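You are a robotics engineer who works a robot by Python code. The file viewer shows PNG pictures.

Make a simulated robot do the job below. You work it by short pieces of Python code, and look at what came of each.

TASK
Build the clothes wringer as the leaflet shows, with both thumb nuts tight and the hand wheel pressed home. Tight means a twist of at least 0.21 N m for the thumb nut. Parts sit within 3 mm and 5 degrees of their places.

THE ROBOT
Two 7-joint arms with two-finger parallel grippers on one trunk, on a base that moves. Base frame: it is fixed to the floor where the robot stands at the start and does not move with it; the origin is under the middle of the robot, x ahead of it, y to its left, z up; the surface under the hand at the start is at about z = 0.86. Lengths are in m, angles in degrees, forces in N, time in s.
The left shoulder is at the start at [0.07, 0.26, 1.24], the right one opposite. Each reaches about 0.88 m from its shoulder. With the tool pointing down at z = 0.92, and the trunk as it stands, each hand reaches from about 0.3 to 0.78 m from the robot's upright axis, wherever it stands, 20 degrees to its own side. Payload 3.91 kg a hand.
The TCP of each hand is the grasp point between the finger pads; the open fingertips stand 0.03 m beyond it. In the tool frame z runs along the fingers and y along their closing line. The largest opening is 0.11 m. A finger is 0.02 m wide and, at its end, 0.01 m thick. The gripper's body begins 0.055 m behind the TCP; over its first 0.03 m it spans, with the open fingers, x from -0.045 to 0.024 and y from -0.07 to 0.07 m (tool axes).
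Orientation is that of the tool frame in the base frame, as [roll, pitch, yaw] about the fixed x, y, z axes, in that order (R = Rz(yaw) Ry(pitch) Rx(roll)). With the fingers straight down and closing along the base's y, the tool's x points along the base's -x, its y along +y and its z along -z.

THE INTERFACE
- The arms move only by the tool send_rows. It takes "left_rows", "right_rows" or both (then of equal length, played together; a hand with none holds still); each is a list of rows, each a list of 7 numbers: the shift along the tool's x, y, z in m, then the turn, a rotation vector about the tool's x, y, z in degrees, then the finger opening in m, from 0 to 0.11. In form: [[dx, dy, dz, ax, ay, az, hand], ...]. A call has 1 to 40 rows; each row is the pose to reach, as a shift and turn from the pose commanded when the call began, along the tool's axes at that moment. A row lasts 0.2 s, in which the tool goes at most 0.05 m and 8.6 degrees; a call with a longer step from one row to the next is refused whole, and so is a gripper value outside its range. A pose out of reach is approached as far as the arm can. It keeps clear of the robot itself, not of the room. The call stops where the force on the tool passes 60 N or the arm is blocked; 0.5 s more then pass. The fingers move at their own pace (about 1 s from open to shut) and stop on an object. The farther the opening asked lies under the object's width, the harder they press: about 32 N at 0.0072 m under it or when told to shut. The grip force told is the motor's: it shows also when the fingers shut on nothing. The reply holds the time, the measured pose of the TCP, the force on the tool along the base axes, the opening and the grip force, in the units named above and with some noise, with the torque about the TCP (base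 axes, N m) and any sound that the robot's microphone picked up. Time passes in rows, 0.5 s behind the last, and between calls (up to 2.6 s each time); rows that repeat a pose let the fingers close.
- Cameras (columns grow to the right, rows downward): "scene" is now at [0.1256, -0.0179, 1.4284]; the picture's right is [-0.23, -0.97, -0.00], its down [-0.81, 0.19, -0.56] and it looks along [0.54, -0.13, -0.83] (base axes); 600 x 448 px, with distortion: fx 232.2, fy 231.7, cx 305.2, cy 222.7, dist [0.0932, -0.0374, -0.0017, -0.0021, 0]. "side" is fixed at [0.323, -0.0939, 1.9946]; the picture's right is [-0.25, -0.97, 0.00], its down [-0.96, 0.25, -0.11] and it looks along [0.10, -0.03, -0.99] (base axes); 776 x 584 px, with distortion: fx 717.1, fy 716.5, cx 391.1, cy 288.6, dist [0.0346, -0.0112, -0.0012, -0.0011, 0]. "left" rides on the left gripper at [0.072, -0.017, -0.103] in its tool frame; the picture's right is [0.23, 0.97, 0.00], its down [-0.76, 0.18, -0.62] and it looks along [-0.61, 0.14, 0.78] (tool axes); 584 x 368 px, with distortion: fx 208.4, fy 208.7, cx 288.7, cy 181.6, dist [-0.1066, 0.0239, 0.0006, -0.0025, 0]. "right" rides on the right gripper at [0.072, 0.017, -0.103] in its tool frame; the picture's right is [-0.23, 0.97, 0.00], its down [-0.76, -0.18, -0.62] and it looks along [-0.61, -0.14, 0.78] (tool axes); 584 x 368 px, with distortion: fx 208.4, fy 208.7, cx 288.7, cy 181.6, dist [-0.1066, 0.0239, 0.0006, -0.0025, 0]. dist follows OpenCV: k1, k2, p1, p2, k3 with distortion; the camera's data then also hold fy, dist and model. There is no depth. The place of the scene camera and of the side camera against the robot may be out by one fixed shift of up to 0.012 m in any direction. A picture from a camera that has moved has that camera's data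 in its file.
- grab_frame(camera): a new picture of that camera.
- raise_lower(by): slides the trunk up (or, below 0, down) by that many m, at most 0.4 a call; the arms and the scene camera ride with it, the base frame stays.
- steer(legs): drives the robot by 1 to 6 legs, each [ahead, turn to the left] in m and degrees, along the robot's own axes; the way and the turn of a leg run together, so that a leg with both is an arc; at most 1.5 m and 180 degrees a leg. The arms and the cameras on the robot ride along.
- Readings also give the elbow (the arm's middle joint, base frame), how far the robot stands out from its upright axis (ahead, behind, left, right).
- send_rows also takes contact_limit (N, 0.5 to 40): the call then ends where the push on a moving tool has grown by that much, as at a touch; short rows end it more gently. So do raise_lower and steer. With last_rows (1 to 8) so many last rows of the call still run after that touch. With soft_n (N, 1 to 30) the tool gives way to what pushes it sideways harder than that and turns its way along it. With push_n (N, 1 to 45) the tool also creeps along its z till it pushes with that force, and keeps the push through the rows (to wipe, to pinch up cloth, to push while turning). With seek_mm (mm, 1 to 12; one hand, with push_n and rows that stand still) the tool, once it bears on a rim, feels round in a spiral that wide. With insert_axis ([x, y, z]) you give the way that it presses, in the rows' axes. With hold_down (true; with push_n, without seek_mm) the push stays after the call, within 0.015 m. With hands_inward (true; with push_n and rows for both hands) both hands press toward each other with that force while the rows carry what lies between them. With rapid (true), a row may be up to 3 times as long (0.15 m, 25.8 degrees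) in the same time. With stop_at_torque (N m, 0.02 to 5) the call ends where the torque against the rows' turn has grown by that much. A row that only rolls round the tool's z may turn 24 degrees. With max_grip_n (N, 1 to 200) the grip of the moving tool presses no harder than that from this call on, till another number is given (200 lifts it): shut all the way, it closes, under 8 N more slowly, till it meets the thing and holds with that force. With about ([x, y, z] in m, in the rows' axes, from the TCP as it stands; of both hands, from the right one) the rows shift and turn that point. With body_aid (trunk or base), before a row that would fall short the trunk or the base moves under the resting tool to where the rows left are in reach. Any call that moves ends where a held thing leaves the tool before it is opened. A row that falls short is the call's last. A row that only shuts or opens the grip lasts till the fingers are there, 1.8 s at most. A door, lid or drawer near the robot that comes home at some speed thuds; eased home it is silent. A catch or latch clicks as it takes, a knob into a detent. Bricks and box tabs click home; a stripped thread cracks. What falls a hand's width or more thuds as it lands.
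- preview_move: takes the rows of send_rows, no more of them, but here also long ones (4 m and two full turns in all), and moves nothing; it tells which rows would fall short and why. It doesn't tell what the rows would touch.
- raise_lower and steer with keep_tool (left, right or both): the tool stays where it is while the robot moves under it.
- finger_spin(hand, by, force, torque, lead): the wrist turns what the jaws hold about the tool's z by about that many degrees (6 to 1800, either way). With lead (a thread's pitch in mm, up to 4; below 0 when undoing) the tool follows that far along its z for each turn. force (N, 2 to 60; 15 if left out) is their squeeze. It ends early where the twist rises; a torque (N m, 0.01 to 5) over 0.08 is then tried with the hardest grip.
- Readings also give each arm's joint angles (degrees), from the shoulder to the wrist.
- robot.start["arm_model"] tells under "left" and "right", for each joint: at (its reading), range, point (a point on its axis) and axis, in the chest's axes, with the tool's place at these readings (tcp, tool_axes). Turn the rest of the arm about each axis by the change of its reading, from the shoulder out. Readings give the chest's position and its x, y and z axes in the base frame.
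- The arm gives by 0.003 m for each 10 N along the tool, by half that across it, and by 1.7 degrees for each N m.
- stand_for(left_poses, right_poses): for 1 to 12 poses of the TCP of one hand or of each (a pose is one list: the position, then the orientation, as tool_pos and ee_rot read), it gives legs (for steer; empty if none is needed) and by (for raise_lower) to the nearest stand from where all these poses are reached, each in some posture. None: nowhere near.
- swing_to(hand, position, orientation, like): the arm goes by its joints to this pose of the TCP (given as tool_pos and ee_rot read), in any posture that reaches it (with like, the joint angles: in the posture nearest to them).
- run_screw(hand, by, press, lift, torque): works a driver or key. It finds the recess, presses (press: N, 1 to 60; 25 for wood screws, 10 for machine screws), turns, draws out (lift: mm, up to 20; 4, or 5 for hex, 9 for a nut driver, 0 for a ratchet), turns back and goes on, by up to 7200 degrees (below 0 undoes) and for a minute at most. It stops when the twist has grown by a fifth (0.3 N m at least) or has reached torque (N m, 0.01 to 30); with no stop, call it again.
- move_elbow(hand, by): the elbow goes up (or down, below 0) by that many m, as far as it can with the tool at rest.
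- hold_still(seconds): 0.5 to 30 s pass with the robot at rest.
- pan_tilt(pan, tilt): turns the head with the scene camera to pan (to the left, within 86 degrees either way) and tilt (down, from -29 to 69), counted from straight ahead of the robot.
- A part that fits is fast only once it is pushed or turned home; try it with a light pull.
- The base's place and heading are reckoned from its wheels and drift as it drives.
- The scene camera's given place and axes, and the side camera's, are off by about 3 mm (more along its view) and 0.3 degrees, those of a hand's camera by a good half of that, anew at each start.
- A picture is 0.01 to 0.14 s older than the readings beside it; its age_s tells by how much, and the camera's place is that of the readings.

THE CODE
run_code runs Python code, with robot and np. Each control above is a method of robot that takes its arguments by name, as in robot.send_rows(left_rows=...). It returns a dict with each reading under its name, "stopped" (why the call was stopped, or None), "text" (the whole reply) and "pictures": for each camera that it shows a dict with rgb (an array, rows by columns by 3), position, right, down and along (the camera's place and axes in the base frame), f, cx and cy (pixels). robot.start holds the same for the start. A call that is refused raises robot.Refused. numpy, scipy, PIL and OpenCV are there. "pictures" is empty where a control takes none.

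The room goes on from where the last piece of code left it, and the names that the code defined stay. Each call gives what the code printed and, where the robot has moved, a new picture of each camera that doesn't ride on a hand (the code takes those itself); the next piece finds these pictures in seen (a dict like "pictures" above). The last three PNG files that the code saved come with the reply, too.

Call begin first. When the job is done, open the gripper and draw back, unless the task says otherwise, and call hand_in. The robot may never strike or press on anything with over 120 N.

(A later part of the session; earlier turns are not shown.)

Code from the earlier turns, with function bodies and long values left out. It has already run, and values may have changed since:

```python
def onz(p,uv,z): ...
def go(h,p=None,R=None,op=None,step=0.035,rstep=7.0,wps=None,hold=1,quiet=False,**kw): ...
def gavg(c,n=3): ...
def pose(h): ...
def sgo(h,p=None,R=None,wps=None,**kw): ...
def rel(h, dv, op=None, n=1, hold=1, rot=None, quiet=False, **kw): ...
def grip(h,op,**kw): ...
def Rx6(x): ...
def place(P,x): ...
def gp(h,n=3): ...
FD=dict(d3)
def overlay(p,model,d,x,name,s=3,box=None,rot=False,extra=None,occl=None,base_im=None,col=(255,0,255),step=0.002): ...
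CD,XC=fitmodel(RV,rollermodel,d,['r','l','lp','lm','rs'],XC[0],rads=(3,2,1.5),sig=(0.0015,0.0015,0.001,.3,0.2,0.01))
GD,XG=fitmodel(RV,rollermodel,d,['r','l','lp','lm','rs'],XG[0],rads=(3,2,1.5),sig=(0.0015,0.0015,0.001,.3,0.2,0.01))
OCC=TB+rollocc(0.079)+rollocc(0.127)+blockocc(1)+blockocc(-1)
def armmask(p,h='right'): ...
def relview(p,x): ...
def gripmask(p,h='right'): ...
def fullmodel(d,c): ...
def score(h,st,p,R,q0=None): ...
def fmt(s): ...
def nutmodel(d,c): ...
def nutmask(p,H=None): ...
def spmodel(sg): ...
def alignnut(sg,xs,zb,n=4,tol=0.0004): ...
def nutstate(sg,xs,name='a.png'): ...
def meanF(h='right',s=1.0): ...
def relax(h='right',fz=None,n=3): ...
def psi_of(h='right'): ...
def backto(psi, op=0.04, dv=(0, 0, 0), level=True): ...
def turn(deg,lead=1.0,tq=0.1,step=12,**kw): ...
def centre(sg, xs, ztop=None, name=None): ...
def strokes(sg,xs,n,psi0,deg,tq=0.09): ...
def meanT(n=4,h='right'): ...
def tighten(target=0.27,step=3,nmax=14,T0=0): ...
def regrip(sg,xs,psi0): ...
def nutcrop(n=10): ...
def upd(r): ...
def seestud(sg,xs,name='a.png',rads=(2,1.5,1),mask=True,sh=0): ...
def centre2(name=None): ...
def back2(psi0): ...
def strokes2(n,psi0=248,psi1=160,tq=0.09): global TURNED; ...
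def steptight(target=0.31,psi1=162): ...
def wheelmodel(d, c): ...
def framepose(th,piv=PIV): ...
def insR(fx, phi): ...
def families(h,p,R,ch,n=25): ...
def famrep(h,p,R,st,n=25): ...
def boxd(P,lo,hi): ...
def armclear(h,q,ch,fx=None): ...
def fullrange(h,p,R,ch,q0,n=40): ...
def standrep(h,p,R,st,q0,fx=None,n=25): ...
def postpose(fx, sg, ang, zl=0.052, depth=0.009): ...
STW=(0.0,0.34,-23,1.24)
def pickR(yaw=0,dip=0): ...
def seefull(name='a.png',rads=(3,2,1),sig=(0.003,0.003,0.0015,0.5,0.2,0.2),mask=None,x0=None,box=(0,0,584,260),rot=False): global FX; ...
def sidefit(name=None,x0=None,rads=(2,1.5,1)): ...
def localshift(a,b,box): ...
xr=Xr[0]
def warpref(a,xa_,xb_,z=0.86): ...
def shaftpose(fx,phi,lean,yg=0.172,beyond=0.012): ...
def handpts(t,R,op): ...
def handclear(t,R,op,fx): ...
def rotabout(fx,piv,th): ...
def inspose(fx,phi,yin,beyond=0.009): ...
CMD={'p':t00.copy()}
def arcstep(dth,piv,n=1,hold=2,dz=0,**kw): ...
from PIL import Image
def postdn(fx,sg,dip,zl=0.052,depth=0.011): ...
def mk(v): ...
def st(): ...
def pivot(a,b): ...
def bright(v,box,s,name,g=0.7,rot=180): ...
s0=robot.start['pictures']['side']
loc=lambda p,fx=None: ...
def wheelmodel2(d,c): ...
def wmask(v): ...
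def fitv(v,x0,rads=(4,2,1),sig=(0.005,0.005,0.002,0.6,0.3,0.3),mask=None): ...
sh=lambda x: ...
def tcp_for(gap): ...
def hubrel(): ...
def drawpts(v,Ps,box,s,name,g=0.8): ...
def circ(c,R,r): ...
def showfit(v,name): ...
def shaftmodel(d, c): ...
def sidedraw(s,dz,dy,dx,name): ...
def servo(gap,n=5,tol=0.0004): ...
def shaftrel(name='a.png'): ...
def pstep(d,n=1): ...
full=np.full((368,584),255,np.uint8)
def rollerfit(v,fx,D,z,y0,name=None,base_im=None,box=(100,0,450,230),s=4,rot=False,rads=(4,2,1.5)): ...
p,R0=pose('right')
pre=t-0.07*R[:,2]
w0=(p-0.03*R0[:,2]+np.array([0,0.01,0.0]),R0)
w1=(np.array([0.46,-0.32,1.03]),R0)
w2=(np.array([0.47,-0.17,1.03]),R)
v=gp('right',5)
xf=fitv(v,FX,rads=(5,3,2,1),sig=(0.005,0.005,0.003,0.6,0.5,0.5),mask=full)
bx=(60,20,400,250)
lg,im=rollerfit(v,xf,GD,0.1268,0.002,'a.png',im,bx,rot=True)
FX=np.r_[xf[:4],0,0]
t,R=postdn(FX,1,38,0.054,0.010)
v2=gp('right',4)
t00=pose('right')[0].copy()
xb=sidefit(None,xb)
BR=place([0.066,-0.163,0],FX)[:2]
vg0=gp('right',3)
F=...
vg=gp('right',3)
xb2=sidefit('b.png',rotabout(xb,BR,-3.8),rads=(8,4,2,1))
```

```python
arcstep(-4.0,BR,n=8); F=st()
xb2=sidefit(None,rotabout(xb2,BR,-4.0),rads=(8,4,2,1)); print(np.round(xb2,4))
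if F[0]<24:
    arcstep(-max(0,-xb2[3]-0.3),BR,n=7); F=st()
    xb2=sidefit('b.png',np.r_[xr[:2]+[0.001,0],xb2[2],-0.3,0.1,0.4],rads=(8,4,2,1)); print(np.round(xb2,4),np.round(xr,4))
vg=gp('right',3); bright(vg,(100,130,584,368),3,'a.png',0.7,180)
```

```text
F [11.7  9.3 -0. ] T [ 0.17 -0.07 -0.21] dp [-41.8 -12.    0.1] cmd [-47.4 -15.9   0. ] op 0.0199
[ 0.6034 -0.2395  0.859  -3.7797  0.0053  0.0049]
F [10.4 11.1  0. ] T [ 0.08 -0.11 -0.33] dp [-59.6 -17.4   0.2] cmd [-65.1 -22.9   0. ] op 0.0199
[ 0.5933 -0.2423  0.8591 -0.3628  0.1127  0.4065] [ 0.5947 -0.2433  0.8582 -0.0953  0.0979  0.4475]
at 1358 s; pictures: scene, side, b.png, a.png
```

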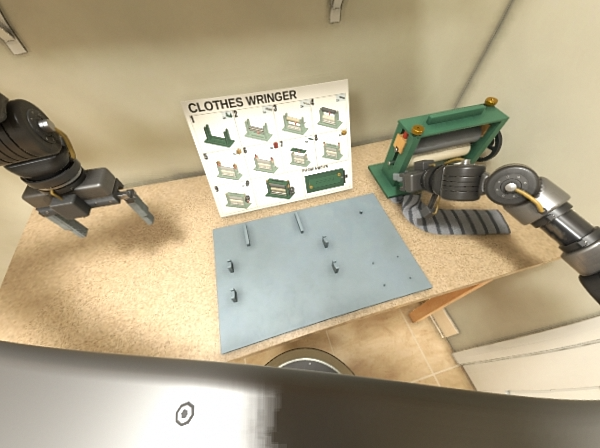

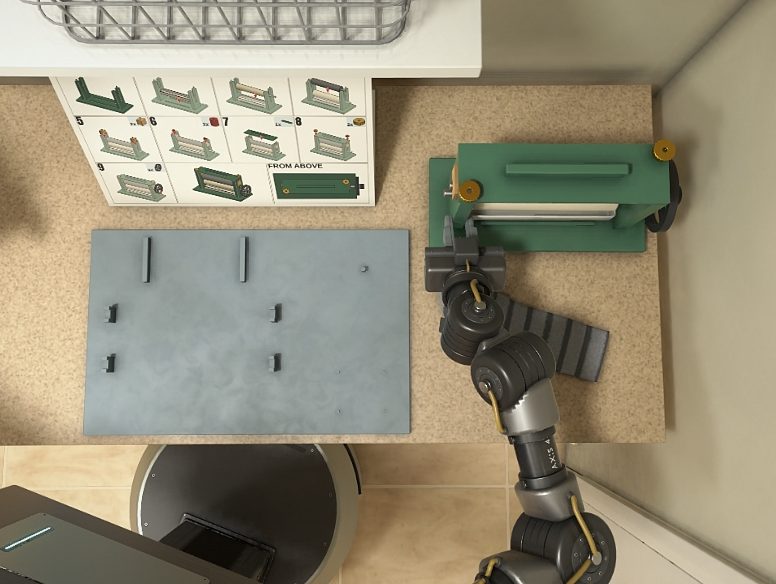

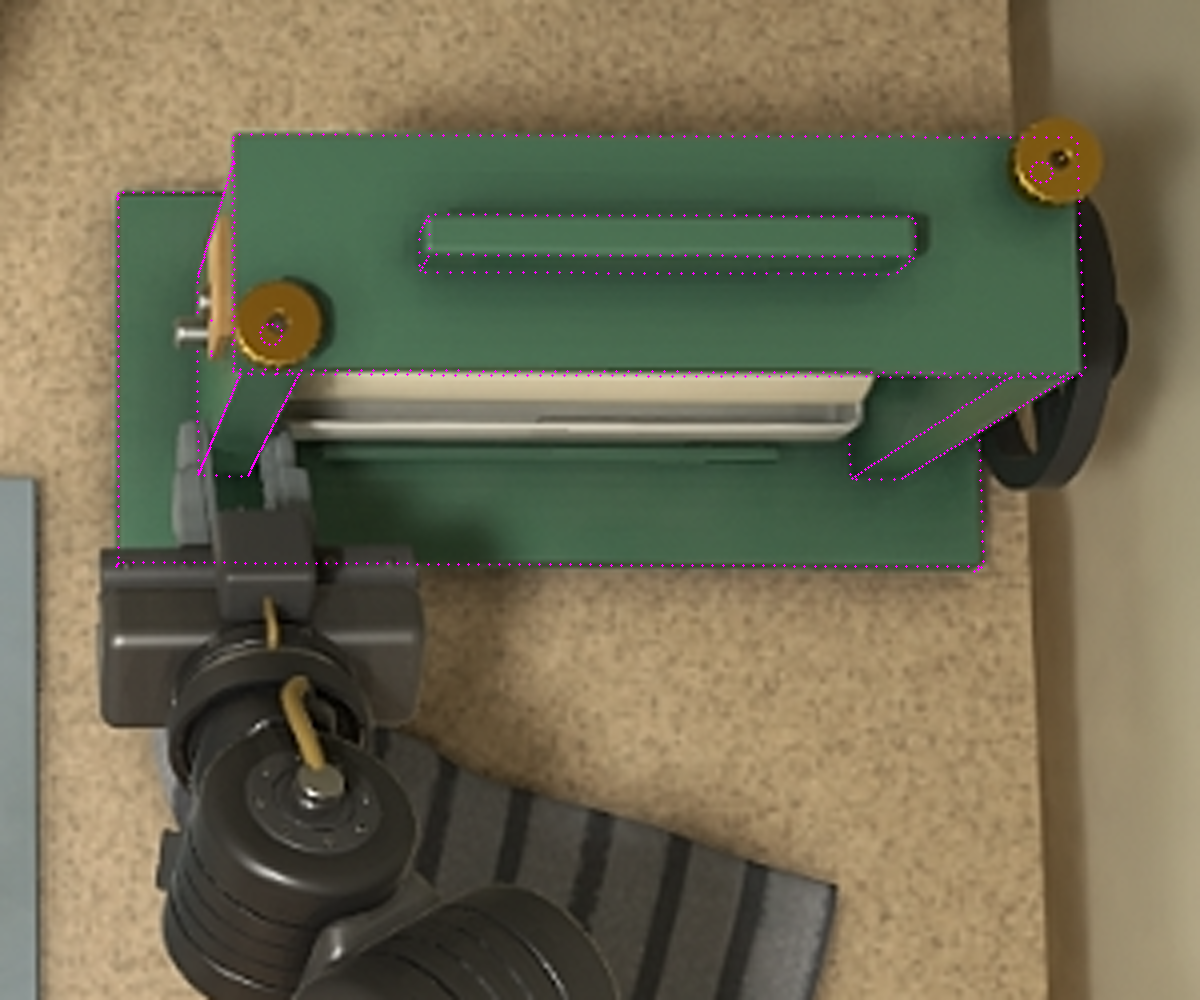

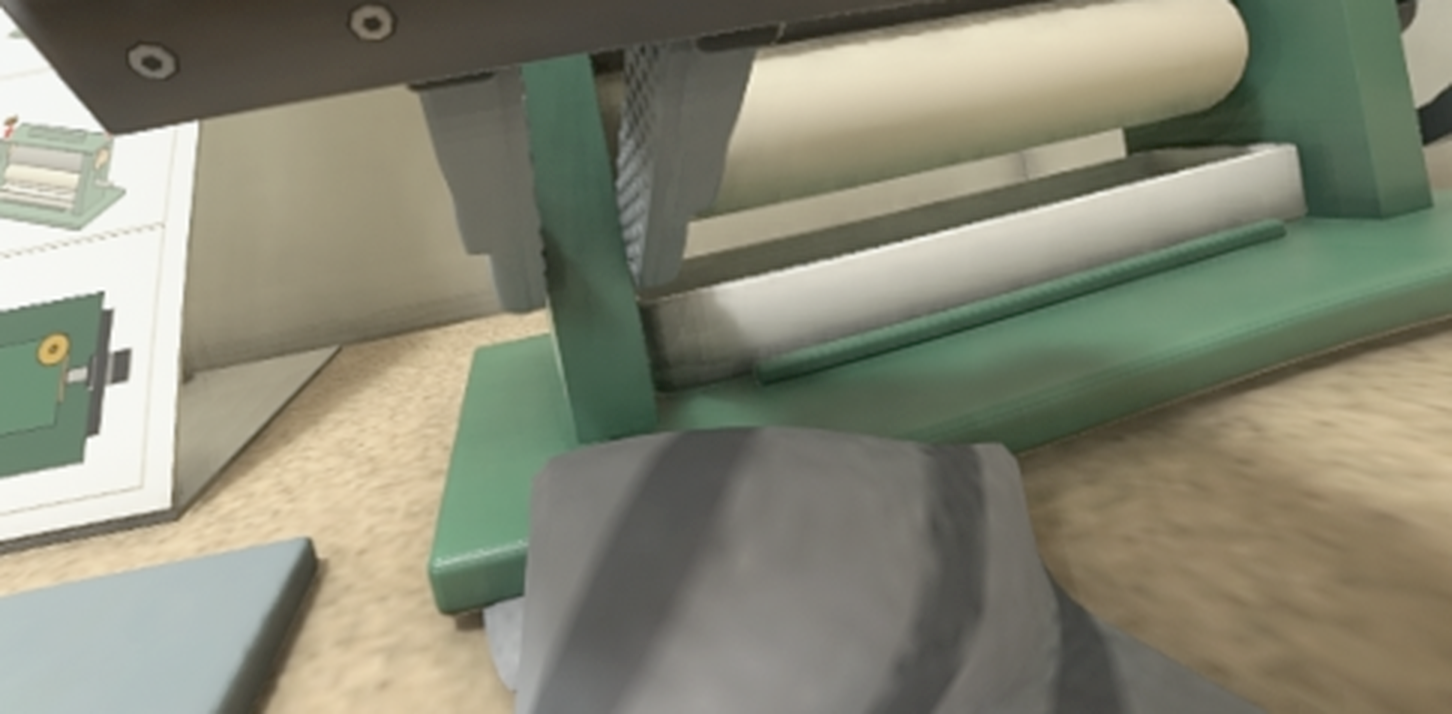

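```python
p,R=pose('right'); d=p-CMD['p']
rel('right',d*0.9,n=2,hold=1,quiet=True); print(np.round(meanF(),1))
grip('right',0.032)
rel('right',-0.05*R[:,2]+np.array([0,0,0.005]),n=5,hold=0,contact_limit=6,quiet=True)
FX=np.array([0.590,-0.242,0.862,-0.45,0,0])
r=sgo('right',np.array([0.45,-0.16,1.10]),R,op=0.05)
r=sgo('right',np.array([0.47,-0.33,1.12]),R)
S4=gavg('side',4)
im=Image.new('RGB',(1560,780))
for i,s_ in enumerate((s0,S4)):
    im.paste(Image.fromarray(s_['rgb'].astype(np.uint8)).crop((400,170,660,430)).resize((780,780),Image.LANCZOS),(780*i,0))
im.save('a.png')
```

```text
[ 0.4  3.3 -0.1]
[r] p=[ 0.5332 -0.1135  0.9355] z=[ 0.786  0.014 -0.618] x=[-0.618 -0.009 -0.786] F=[ 0.4  0.1 -0.1] T=[0.01 0.03 0.  ] op=0.0319 gf=0.0 el=[ 0.11 -0.23  1.06] q=[ 48  42 -52  98 -41 -37  81]   
[r] p=[ 0.4489 -0.1598  1.1015] z=[ 0.787  0.006 -0.617] x=[-0.617 -0.003 -0.787] F=[ 0.5 -0.3  0. ] T=[-0.02 -0.01 -0.02] op=0.0497 gf=0.1 el=[ 0.06 -0.28  1.16] q=[ 65  56 -44 117 -70 -27 111]   
[r] p=[ 0.4709 -0.3298  1.1179] z=[ 0.791  0.015 -0.612] x=[-0.611 -0.006 -0.791] F=[ 0.2 -0.4  0.6] T=[-0.   -0.02  0.02] op=0.0497 gf=0.0 el=[ 0.05 -0.29  1.18] q=[ 69  58 -42  81 -64  -9  77]
at 1367 s; pictures: scene, side, a.png
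```

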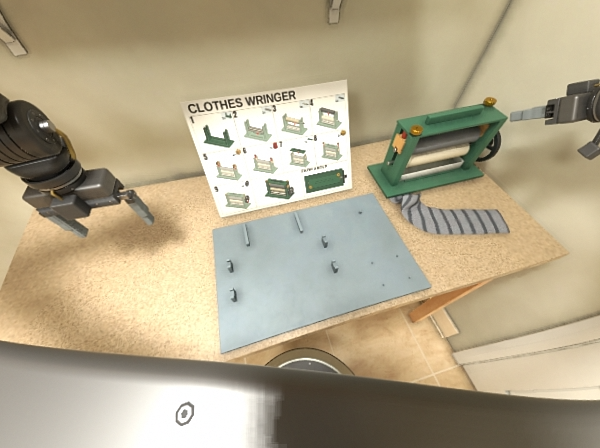

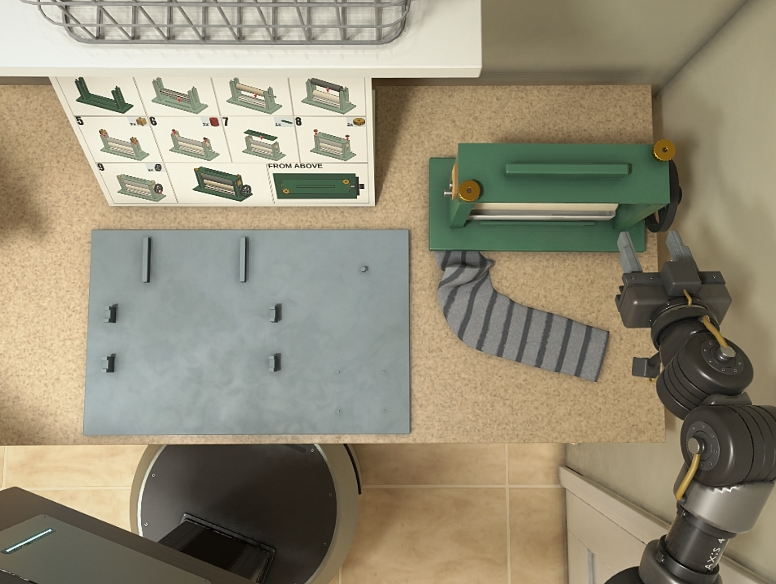

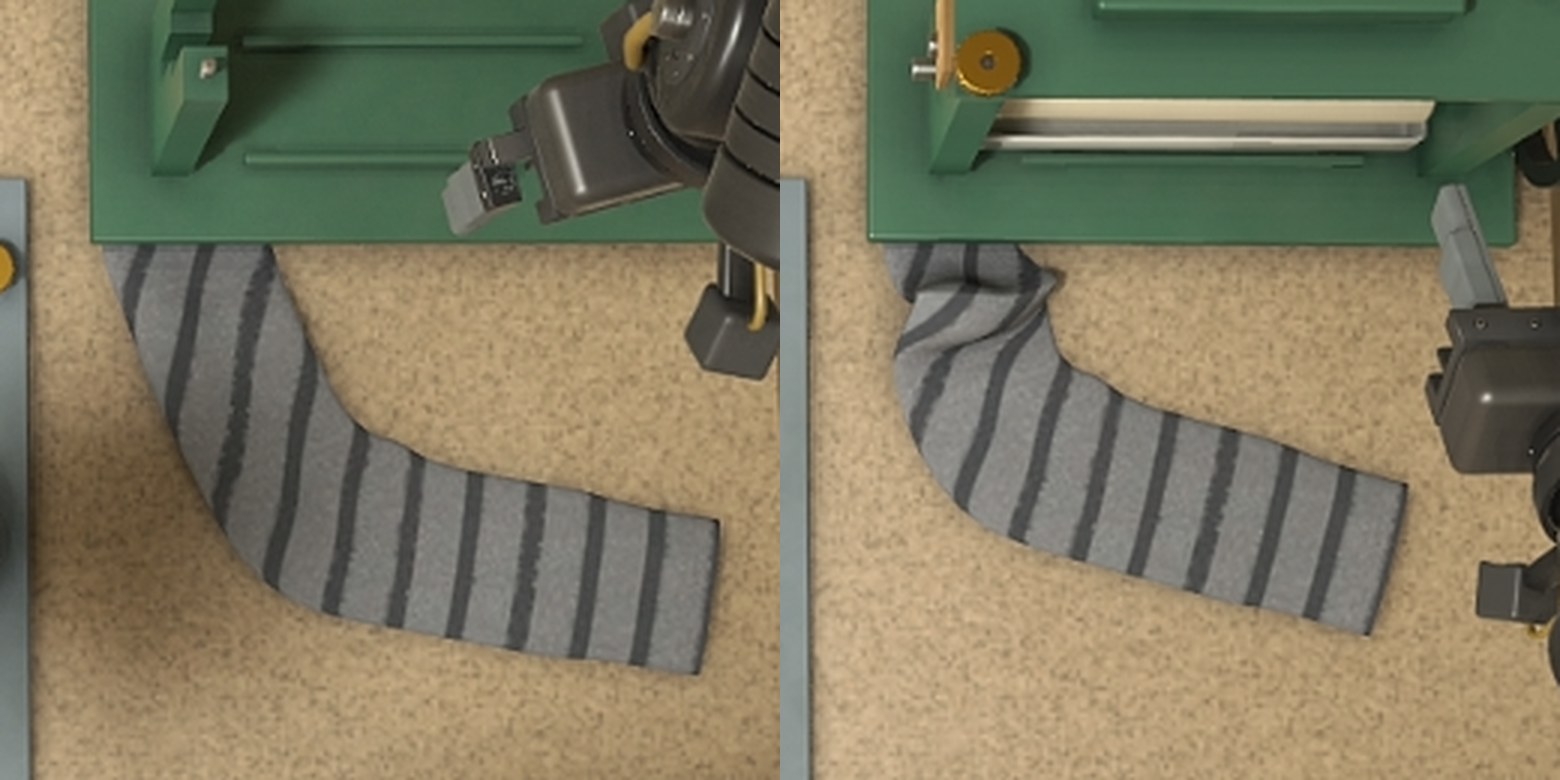

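```python
def px(u,v_): return np.array([400+(u+0.5)/3-0.5,170+(v_+0.5)/3-0.5])
sb=np.array([-0.003,0.002,0])
A0,B0=[onz(S4,px(*q_),0.859)[0]+sb for q_ in ((553,550),(373,493))]
A1,B1=[onz(S4,px(*q_),0.859)[0]+sb for q_ in ((650,590),(465,555))]
print(A0,B0,A1,B1,np.linalg.norm(A0-B0))
def sockpose(A,B,dip=72):
    y=B-A; yaw=np.degrees(np.arctan2(y[1],y[0]))-90; R=pickR(yaw,dip); return (A+B)/2,R,yaw
c0,Rs0,y0=sockpose(A0,B0); c1,Rs1,y1=sockpose(A1,B1); print(c0,y0,c1,y1)
tip=lambda c,R,z: np.r_[c[:2],z]-0.03*R[:,2]
for c,R in ((c0,Rs0),(c1,Rs1)):
    print(standrep('right',tip(c,R,0.866),R,STW,[69,58,-60,81,-64,-9,77],FX)); print(handclear(tip(c,R,0.866),R,0.09,FX))
```

```text
[ 0.3541 -0.3127  0.859 ] [ 0.384  -0.2191  0.859 ] [ 0.3333 -0.3627  0.859 ] [ 0.3515 -0.2666  0.859 ] 0.09833872559836423
[ 0.3691 -0.2659  0.859 ] -17.694356441093746 [ 0.3424 -0.3146  0.859 ] -10.717080984670588
q [  84   56 -101   95  -60  -14  121] m 24 el [ 0.06 -0.29  1.21] best {'wall': 0.121, 'table': 0.089, 'shelf': 0.368, 'frame': 0.171} worst {'wall': 0.121, 'table': 0.089, 'shelf': 0.364, 'frame': 0.171} j7 [111. 133.]
{'finger': (0.159, 0.126, 0.031), 'tip': (0.166, 0.12, 0.003), 'body': (0.15, 0.139, 0.079), 'body2': (0.161, 0.15, 0.103), 'cam': (0.236, 0.217, 0.073)}
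q [ 80  62 -95  89 -59  -9 103] m 24 el [ 0.03 -0.3   1.2 ] best {'wall': 0.114, 'table': 0.089, 'shelf': 0.414, 'frame': 0.199} worst {'wall': 0.097, 'table': 0.089, 'shelf': 0.409, 'frame': 0.199} j7 [ 92. 117.]
{'finger': (0.109, 0.159, 0.031), 'tip': (0.116, 0.152, 0.003), 'body': (0.101, 0.168, 0.079), 'body2': (0.112, 0.184, 0.103), 'cam': (0.179, 0.248, 0.074)}
at 1367 s; pictures: none, as the robot has not moved
```

```python
r=sgo('right',wps=[(np.array([0.42,-0.29,1.04]),pickR(-8,55)),(tip(c0,Rs0,0.90),Rs0)],op=0.088)
r=go('right',tip(c0,Rs0,0.875),Rs0,step=0.01,contact_limit=3)
r=rel('right',[0,0,-0.016],n=12,hold=0,contact_limit=3); print(np.round(meanF(),1), pose('right')[0]+0.03*pose('right')[1][:,2])
v=gp('right',4); bright(v,(0,0,584,368),2.5,'a.png',0.8,180)
```

```text
[r] p=[ 0.3599 -0.2631  0.9304] z=[ 0.296 -0.1   -0.95 ] x=[-0.905  0.288 -0.312] F=[-0.2  0.6  0.7] T=[0.   0.   0.01] op=0.088 gf=0.1 el=[ 0.05 -0.28  1.19] q=[ 74  60 -77  96 -74 -18 118]   
[r] p=[ 0.3595 -0.2635  0.9042] z=[ 0.293 -0.094 -0.952] x=[-0.906  0.291 -0.307] F=[ 0.8  0.  -0.3] T=[ 0.01 -0.02  0.02] op=0.088 gf=0.0 el=[ 0.05 -0.29  1.18] q=[ 71  59 -77  94 -70 -18 116]   
[r] p=[ 0.3607 -0.2634  0.8989] z=[ 0.293 -0.093 -0.952] x=[-0.907  0.288 -0.307] F=[-0.4 -1.3  3.2] T=[-0.02  0.03  0.01] op=0.088 gf=0.1 el=[ 0.05 -0.28  1.17] q=[ 70  59 -77  94 -70 -19 116]  STOP:stopped in row 6 (right hand): the force on the tool changed by as much as was asked; the commanded pose now l 
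[ 0.  -0.4  2.4] [ 0.3695 -0.2662  0.8703]
at 1373 s; pictures: scene, side, a.png
```

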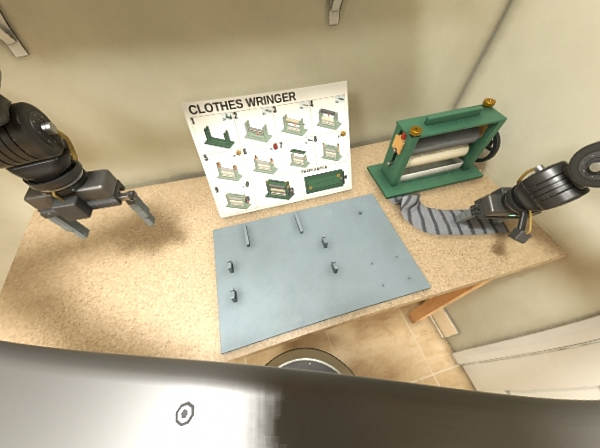

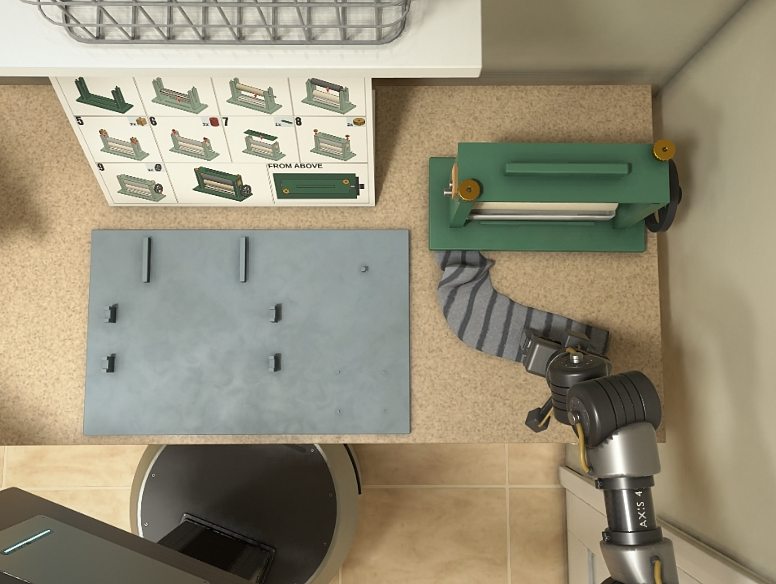

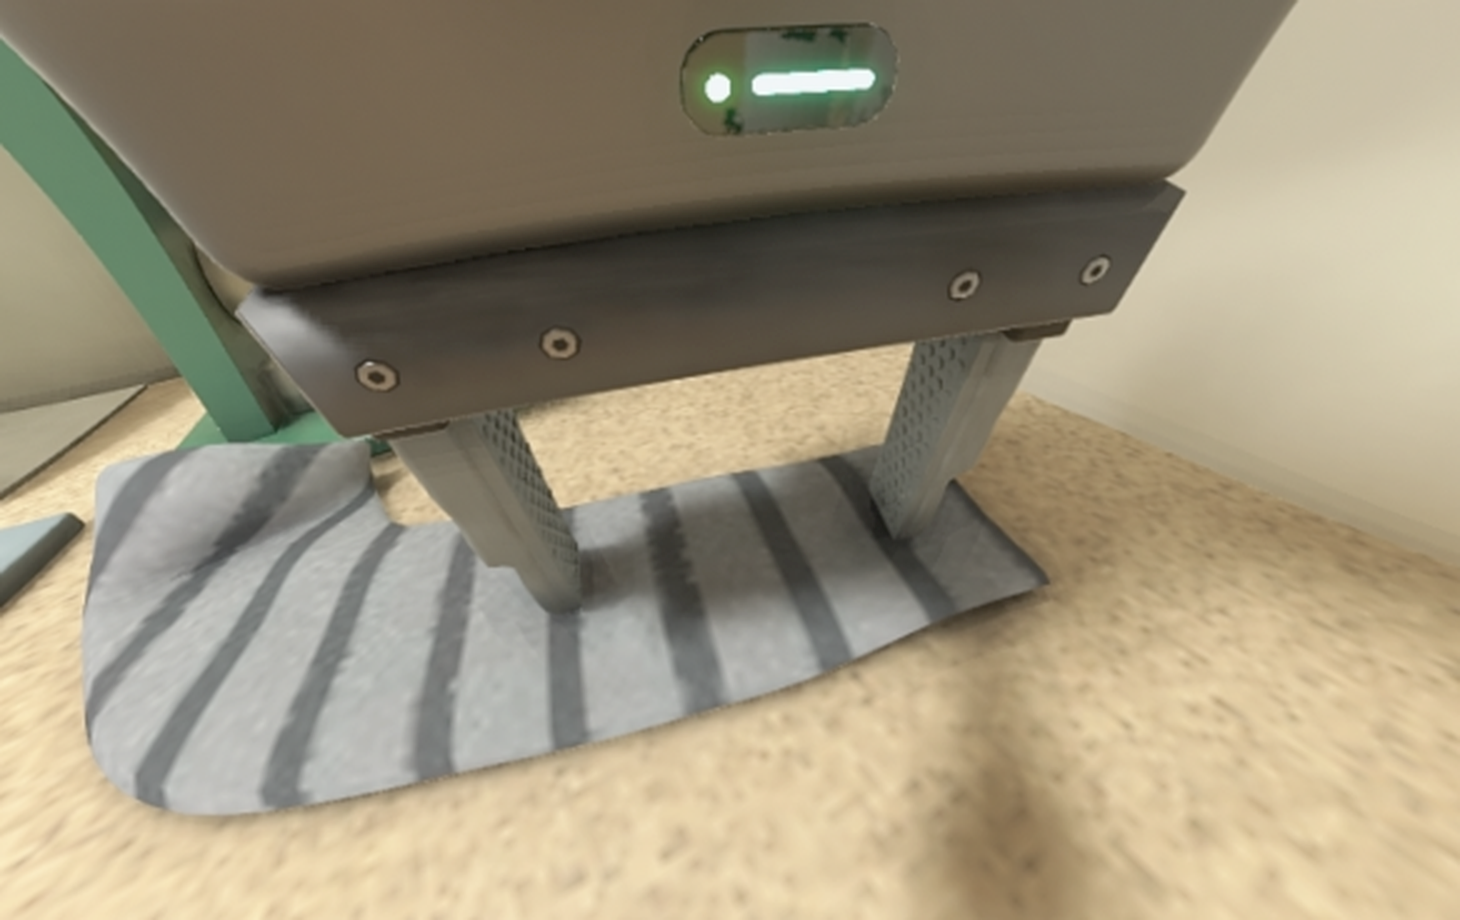

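```python
D=(c1-c0); vs0=v
r=rel('right',D*0.45+np.array([0,0,-0.0004]),rot=[0,0,(y1-y0)*0.5],n=8,hold=1); print(np.round(meanF(),1))
v=gp('right',4); bright(v,(0,0,584,368),2.5,'a.png',0.8,180)
```

```text
[r] p=[ 0.3498 -0.2846  0.8989] z=[ 0.299 -0.071 -0.952] x=[-0.922  0.237 -0.307] F=[-0.3  1.4  1.5] T=[ 0.    0.03 -0.01] op=0.088 gf=0.0 el=[ 0.04 -0.29  1.18] q=[ 69  61 -77  91 -68 -16 107]   
[0.1 1.  2.1]
at 1376 s; pictures: scene, side, a.png
```

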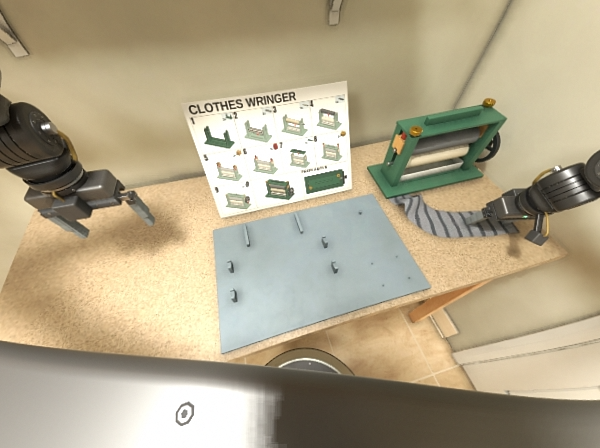

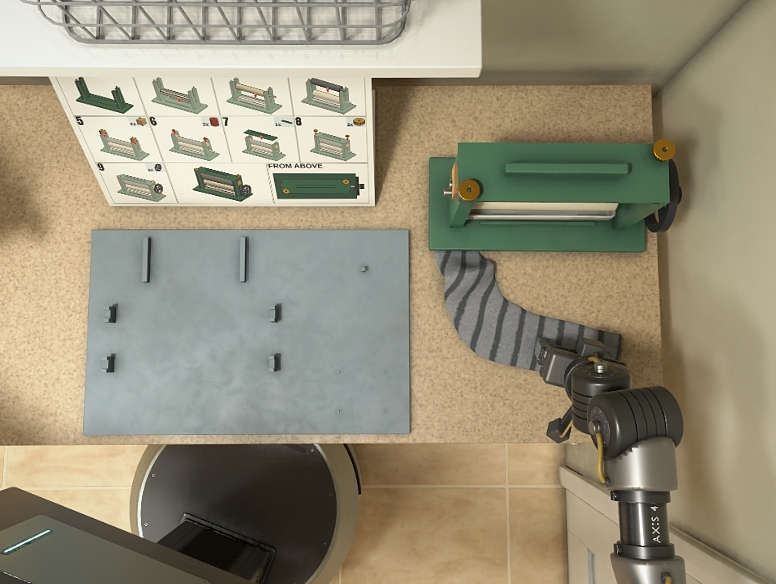

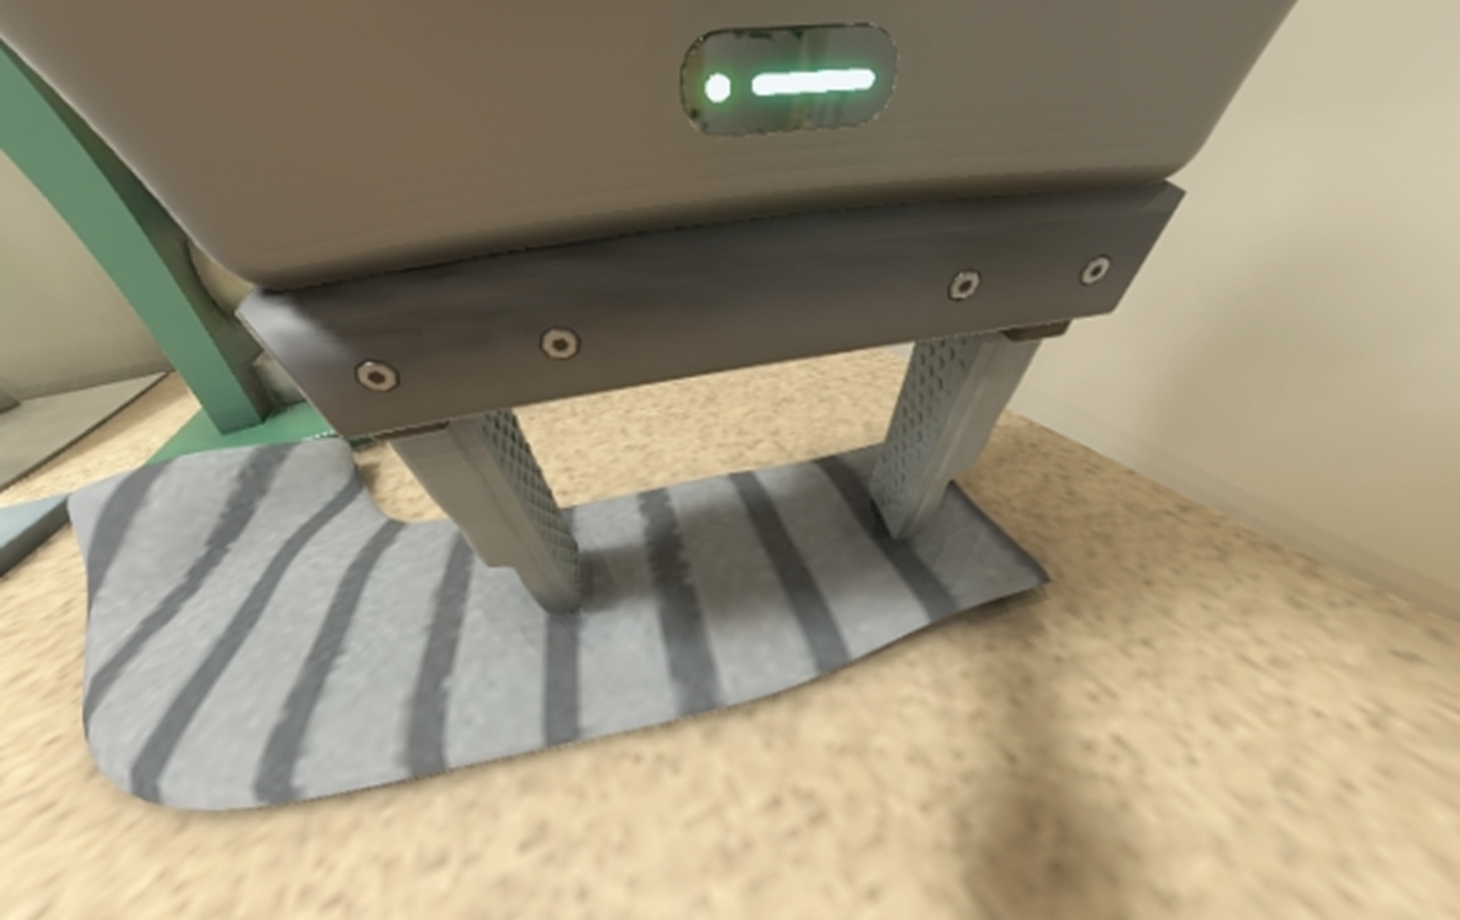

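```python
r=rel('right',D*0.53,rot=[0,0,(y1-y0)*0.5],n=9,hold=1); print(np.round(meanF(),1))
rel('right',[0,0,0.03],n=3,hold=0,quiet=True)
r=sgo('right',wps=[(np.array([0.39,-0.29,1.02]),pickR(-5,55)),(np.array([0.44,-0.10,1.05]),pickR(0,35))])
S5=gavg('side',4)
r2=sgo('right',np.array([0.45,0.0,1.07]),pickR(0,35))
S5=gavg('side',4)
im=Image.new('RGB',(1560,780))
for i,s_ in enumerate((s0,S5)):
    im.paste(Image.fromarray(s_['rgb'].astype(np.uint8)).crop((400,170,660,430)).resize((780,780),Image.LANCZOS),(780*i,0))
im.save('a.png')
```

```text
[r] p=[ 0.3344 -0.3113  0.8988] z=[ 0.304 -0.054 -0.951] x=[-0.933  0.183 -0.309] F=[1.2 0.6 2. ] T=[ 0.02 -0.04  0.02] op=0.088 gf=0.0 el=[ 0.02 -0.29  1.18] q=[ 69  64 -77  88 -66 -12  99]   
[0.3 1.1 1.7]
[r] p=[ 0.4375 -0.1004  1.0499] z=[ 0.816  0.004 -0.578] x=[-0.578 -0.002 -0.816] F=[0.4 0.9 0.7] T=[-0.02  0.04 -0.01] op=0.088 gf=0.1 el=[ 0.06 -0.28  1.18] q=[ 71  58 -70 126 -50 -39 115]   
[r] p=[ 0.4511 -0.0007  1.0731] z=[ 0.817  0.006 -0.576] x=[-0.576 -0.003 -0.817] F=[-0.4 -0.   0. ] T=[0.02 0.01 0.  ] op=0.088 gf=0.1 el=[ 0.18 -0.24  1.22] q=[ 84  40 -79 132 -73 -49 149]
at 1385 s; pictures: scene, side, a.png
```

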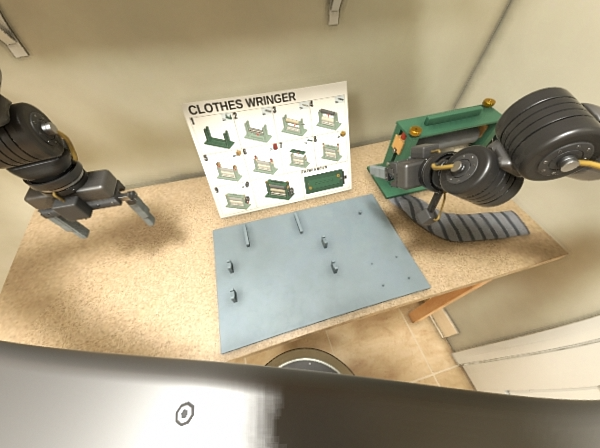

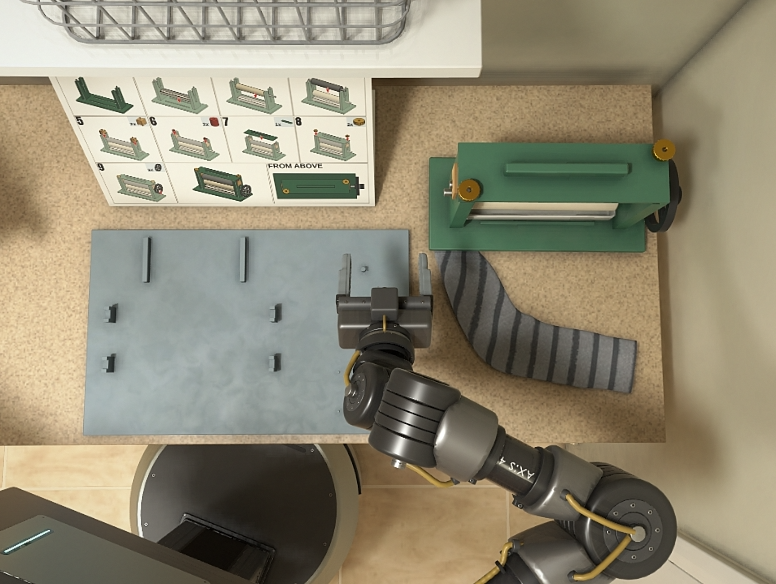

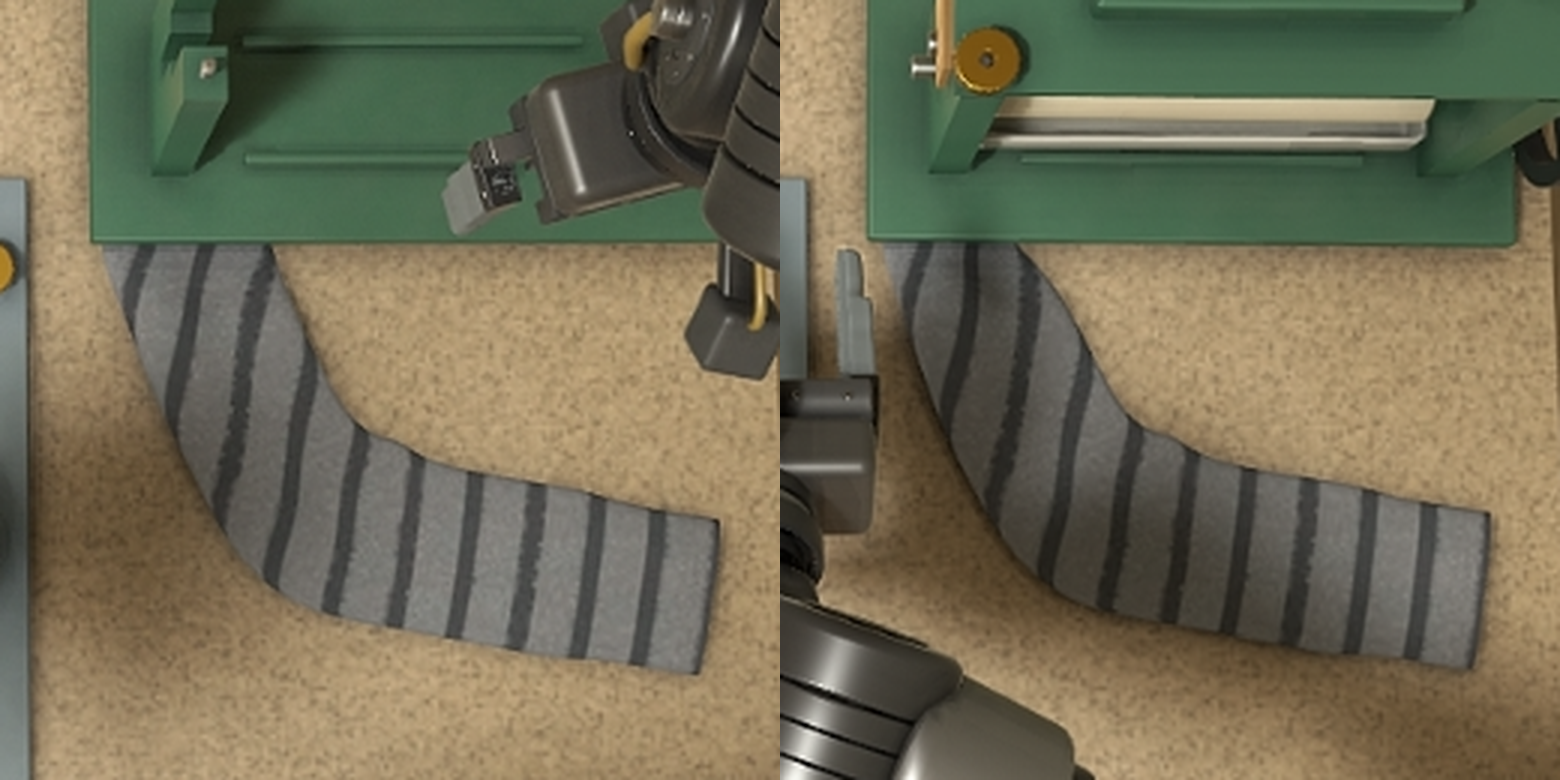

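```python
def sidepose(fx,yg,zl=0.0786,dip=28,beyond=0.009):
    R=Rx6(fx)@pickR(0,dip); g=place([0,yg,zl],fx); return g-(0.03-beyond)*R[:,2],R
t,R=sidepose(FX,0.152+0.010+0.006); print(t,handclear(t,R,0.0,FX))
print(standrep('right',t,R,STW,[50,39,-53,95,-38,-40,81],FX))
tv=t-0.085*R[:,2]+np.array([0,-0.035,-0.01])
r=sgo('right',wps=[(np.array([0.47,-0.08,1.02]),R),(tv,R)],op=0.09)
def measure(name='a.png',yc=0.006,yg=0.002):
    v=gp('right',5); xf=fitv(v,FX,rads=(5,3,2,1),sig=(0.005,0.005,0.003,0.6,0.5,0.5),mask=full)
    bx=(60,0,400,230)
    im=overlay(v,fullmodel,FD,xf,None,4,box=bx,occl=OCC,step=0.003)
    lc,im=rollerfit(v,xf,CD,0.0786,yc,None,im,bx); lg,im=rollerfit(v,xf,GD,0.1268,yg,name,im,bx,rot=True)
    return v,xf,lc,lg
vm0,xf,lc,lg=measure()
```

```text
[ 0.5728 -0.0739  0.9505] {'finger': (0.394, 0.004, 0.079), 'tip': (0.403, 0.012, 0.067), 'body': (0.344, 0.005, 0.095), 'body2': (0.355, 0.029, 0.095), 'cam': (0.407, 0.064, 0.026)}
q [ 45  32 -50  96 -23 -42  65] m 48 el [ 0.12 -0.19  1.02] best {'wall': 0.225, 'table': 0.092, 'shelf': 0.36, 'frame': 0.029} worst {'wall': 0.178, 'table': 0.003, 'shelf': 0.312, 'frame': 0.029} j7 [-13. 120.]
[r] p=[ 0.4962 -0.1074  0.9762] z=[ 0.885 -0.014 -0.465] x=[-0.465  0.008 -0.885] F=[ 0.1 -0.2  0.4] T=[ 0.01 -0.02 -0.01] op=0.09 gf=0.0 el=[ 0.06 -0.26  1.1 ] q=[ 54  53 -70 112 -17 -40  83]   
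{} n [497] mad 0.18 [[ 0.5895 -0.2416  0.8612 -0.8389 -0.4372  0.4659]]
roller in frame [ 0.4  6.  78.1]
roller in frame [  1.    1.8 126.3]
at 1387 s; pictures: scene, side, a.png
```

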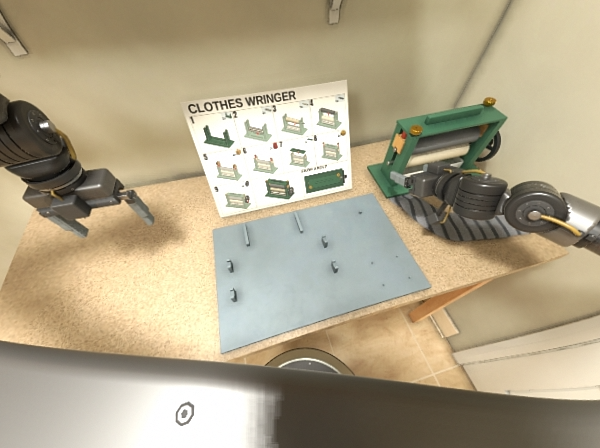

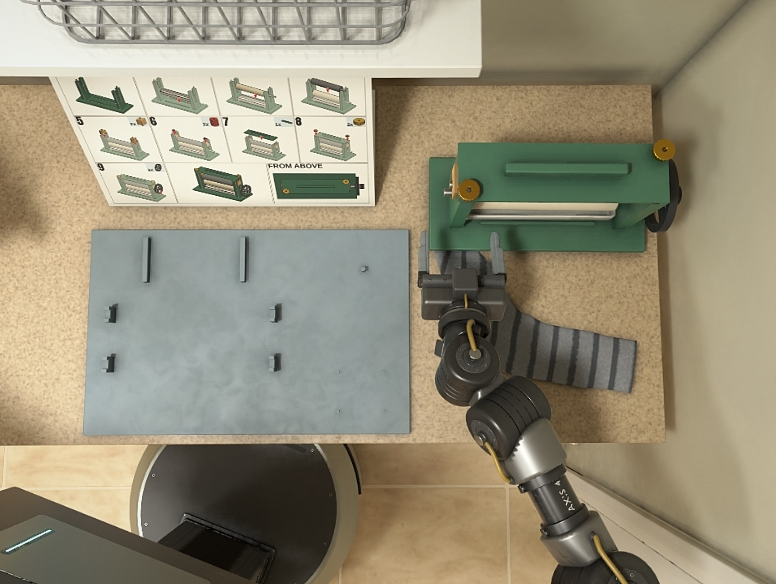

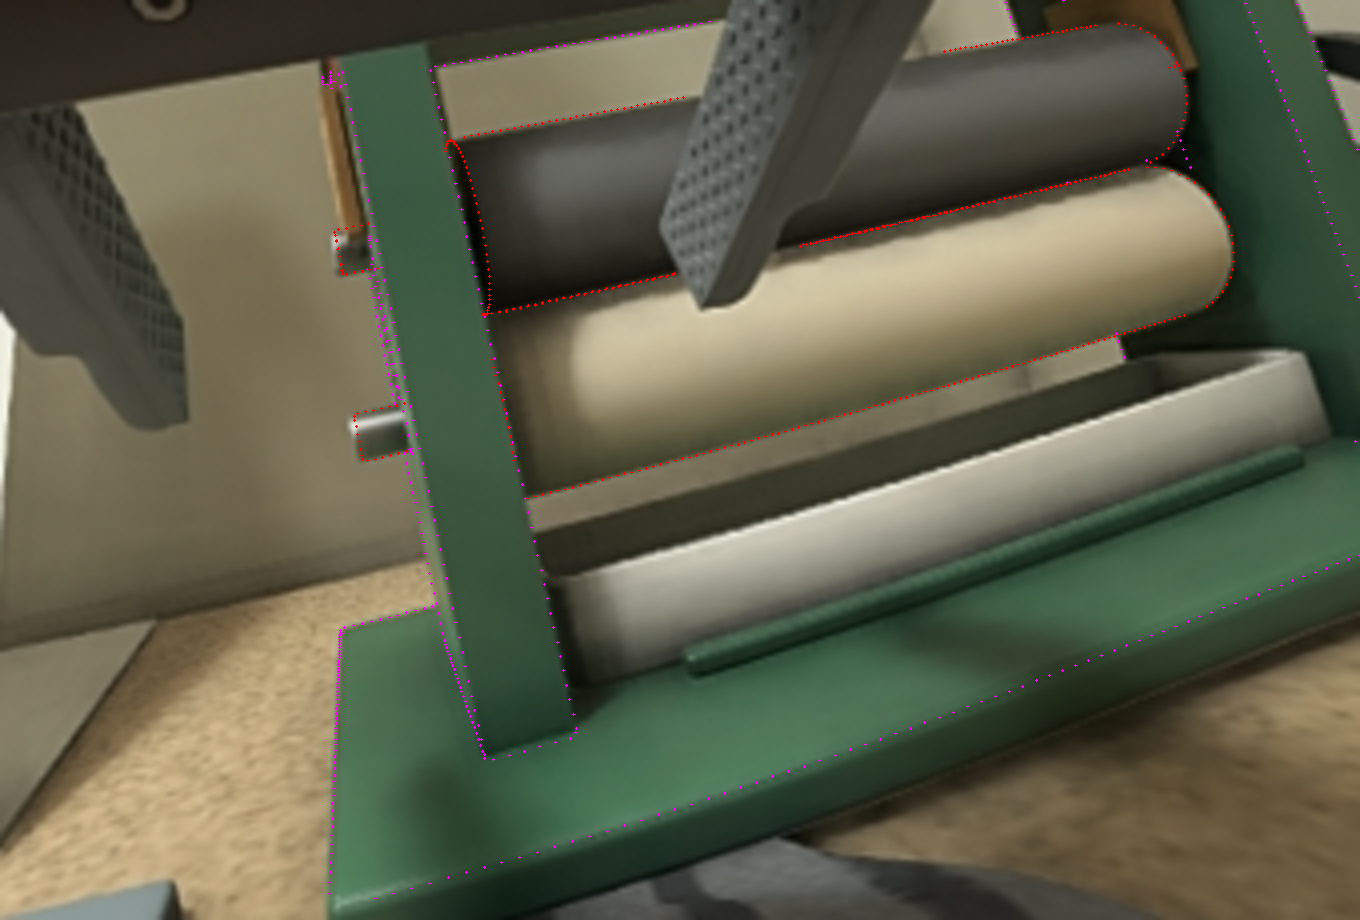

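```python
FX=np.r_[xf[:4],0,0]; FX[1]+=0.0015; ay=Rx6(FX)[:,1]
def sidepose(fx,yg,zl=0.0786,dip=28,beyond=0.009,yaw=-5):
    R=Rx6(fx)@pickR(yaw,dip); g=place([0,yg,zl],fx); return g-(0.03-beyond)*R[:,2],R
t,R=sidepose(FX,0.152+0.010+0.007)
r=go('right',t-0.08*R[:,2],R,op=0.0,step=0.015,hold=3,quiet=True)
r=go('right',t,R,step=0.006,contact_limit=4,hold=2)
v=gp('right',4); bright(v,(150,100,450,330),4,'a.png',0.7,180)
r=rel('right',-0.012*ay,n=12,hold=0,contact_limit=3.5); F=meanF(); print(np.round(F,1))
tipy=lambda: loc(pose('right')[0]+0.021*pose('right')[1][:,2])
print(np.round(tipy(),4))
vb0=gp('right',4); bright(vb0,(150,100,450,330),4,'b.png',0.7,180)
```

```text
[r] p=[ 0.5729 -0.0685  0.9489] z=[ 0.876 -0.093 -0.474] x=[-0.472  0.042 -0.88 ] F=[-0.5 -0.1  0.7] T=[-0.02 -0.01  0.01] op=0.0 gf=25.5 el=[ 0.14 -0.21  1.08] q=[ 56  38 -74  98 -12 -46  80]   
[r] p=[ 0.5718 -0.076   0.948 ] z=[ 0.876 -0.093 -0.474] x=[-0.472  0.042 -0.88 ] F=[ 0.7  1.4 -0.4] T=[ 0.   -0.01  0.01] op=0.0 gf=25.0 el=[ 0.14 -0.22  1.08] q=[ 56  38 -73  98 -13 -45  80]  STOP:stopped in row 11 (right hand): the force on the tool changed by as much as was asked; the commanded pose now  
[-0.2  0.9  0.2]
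[-0.0018  0.1622  0.0769]
at 1396 s; pictures: scene, side, a.png, b.png
```

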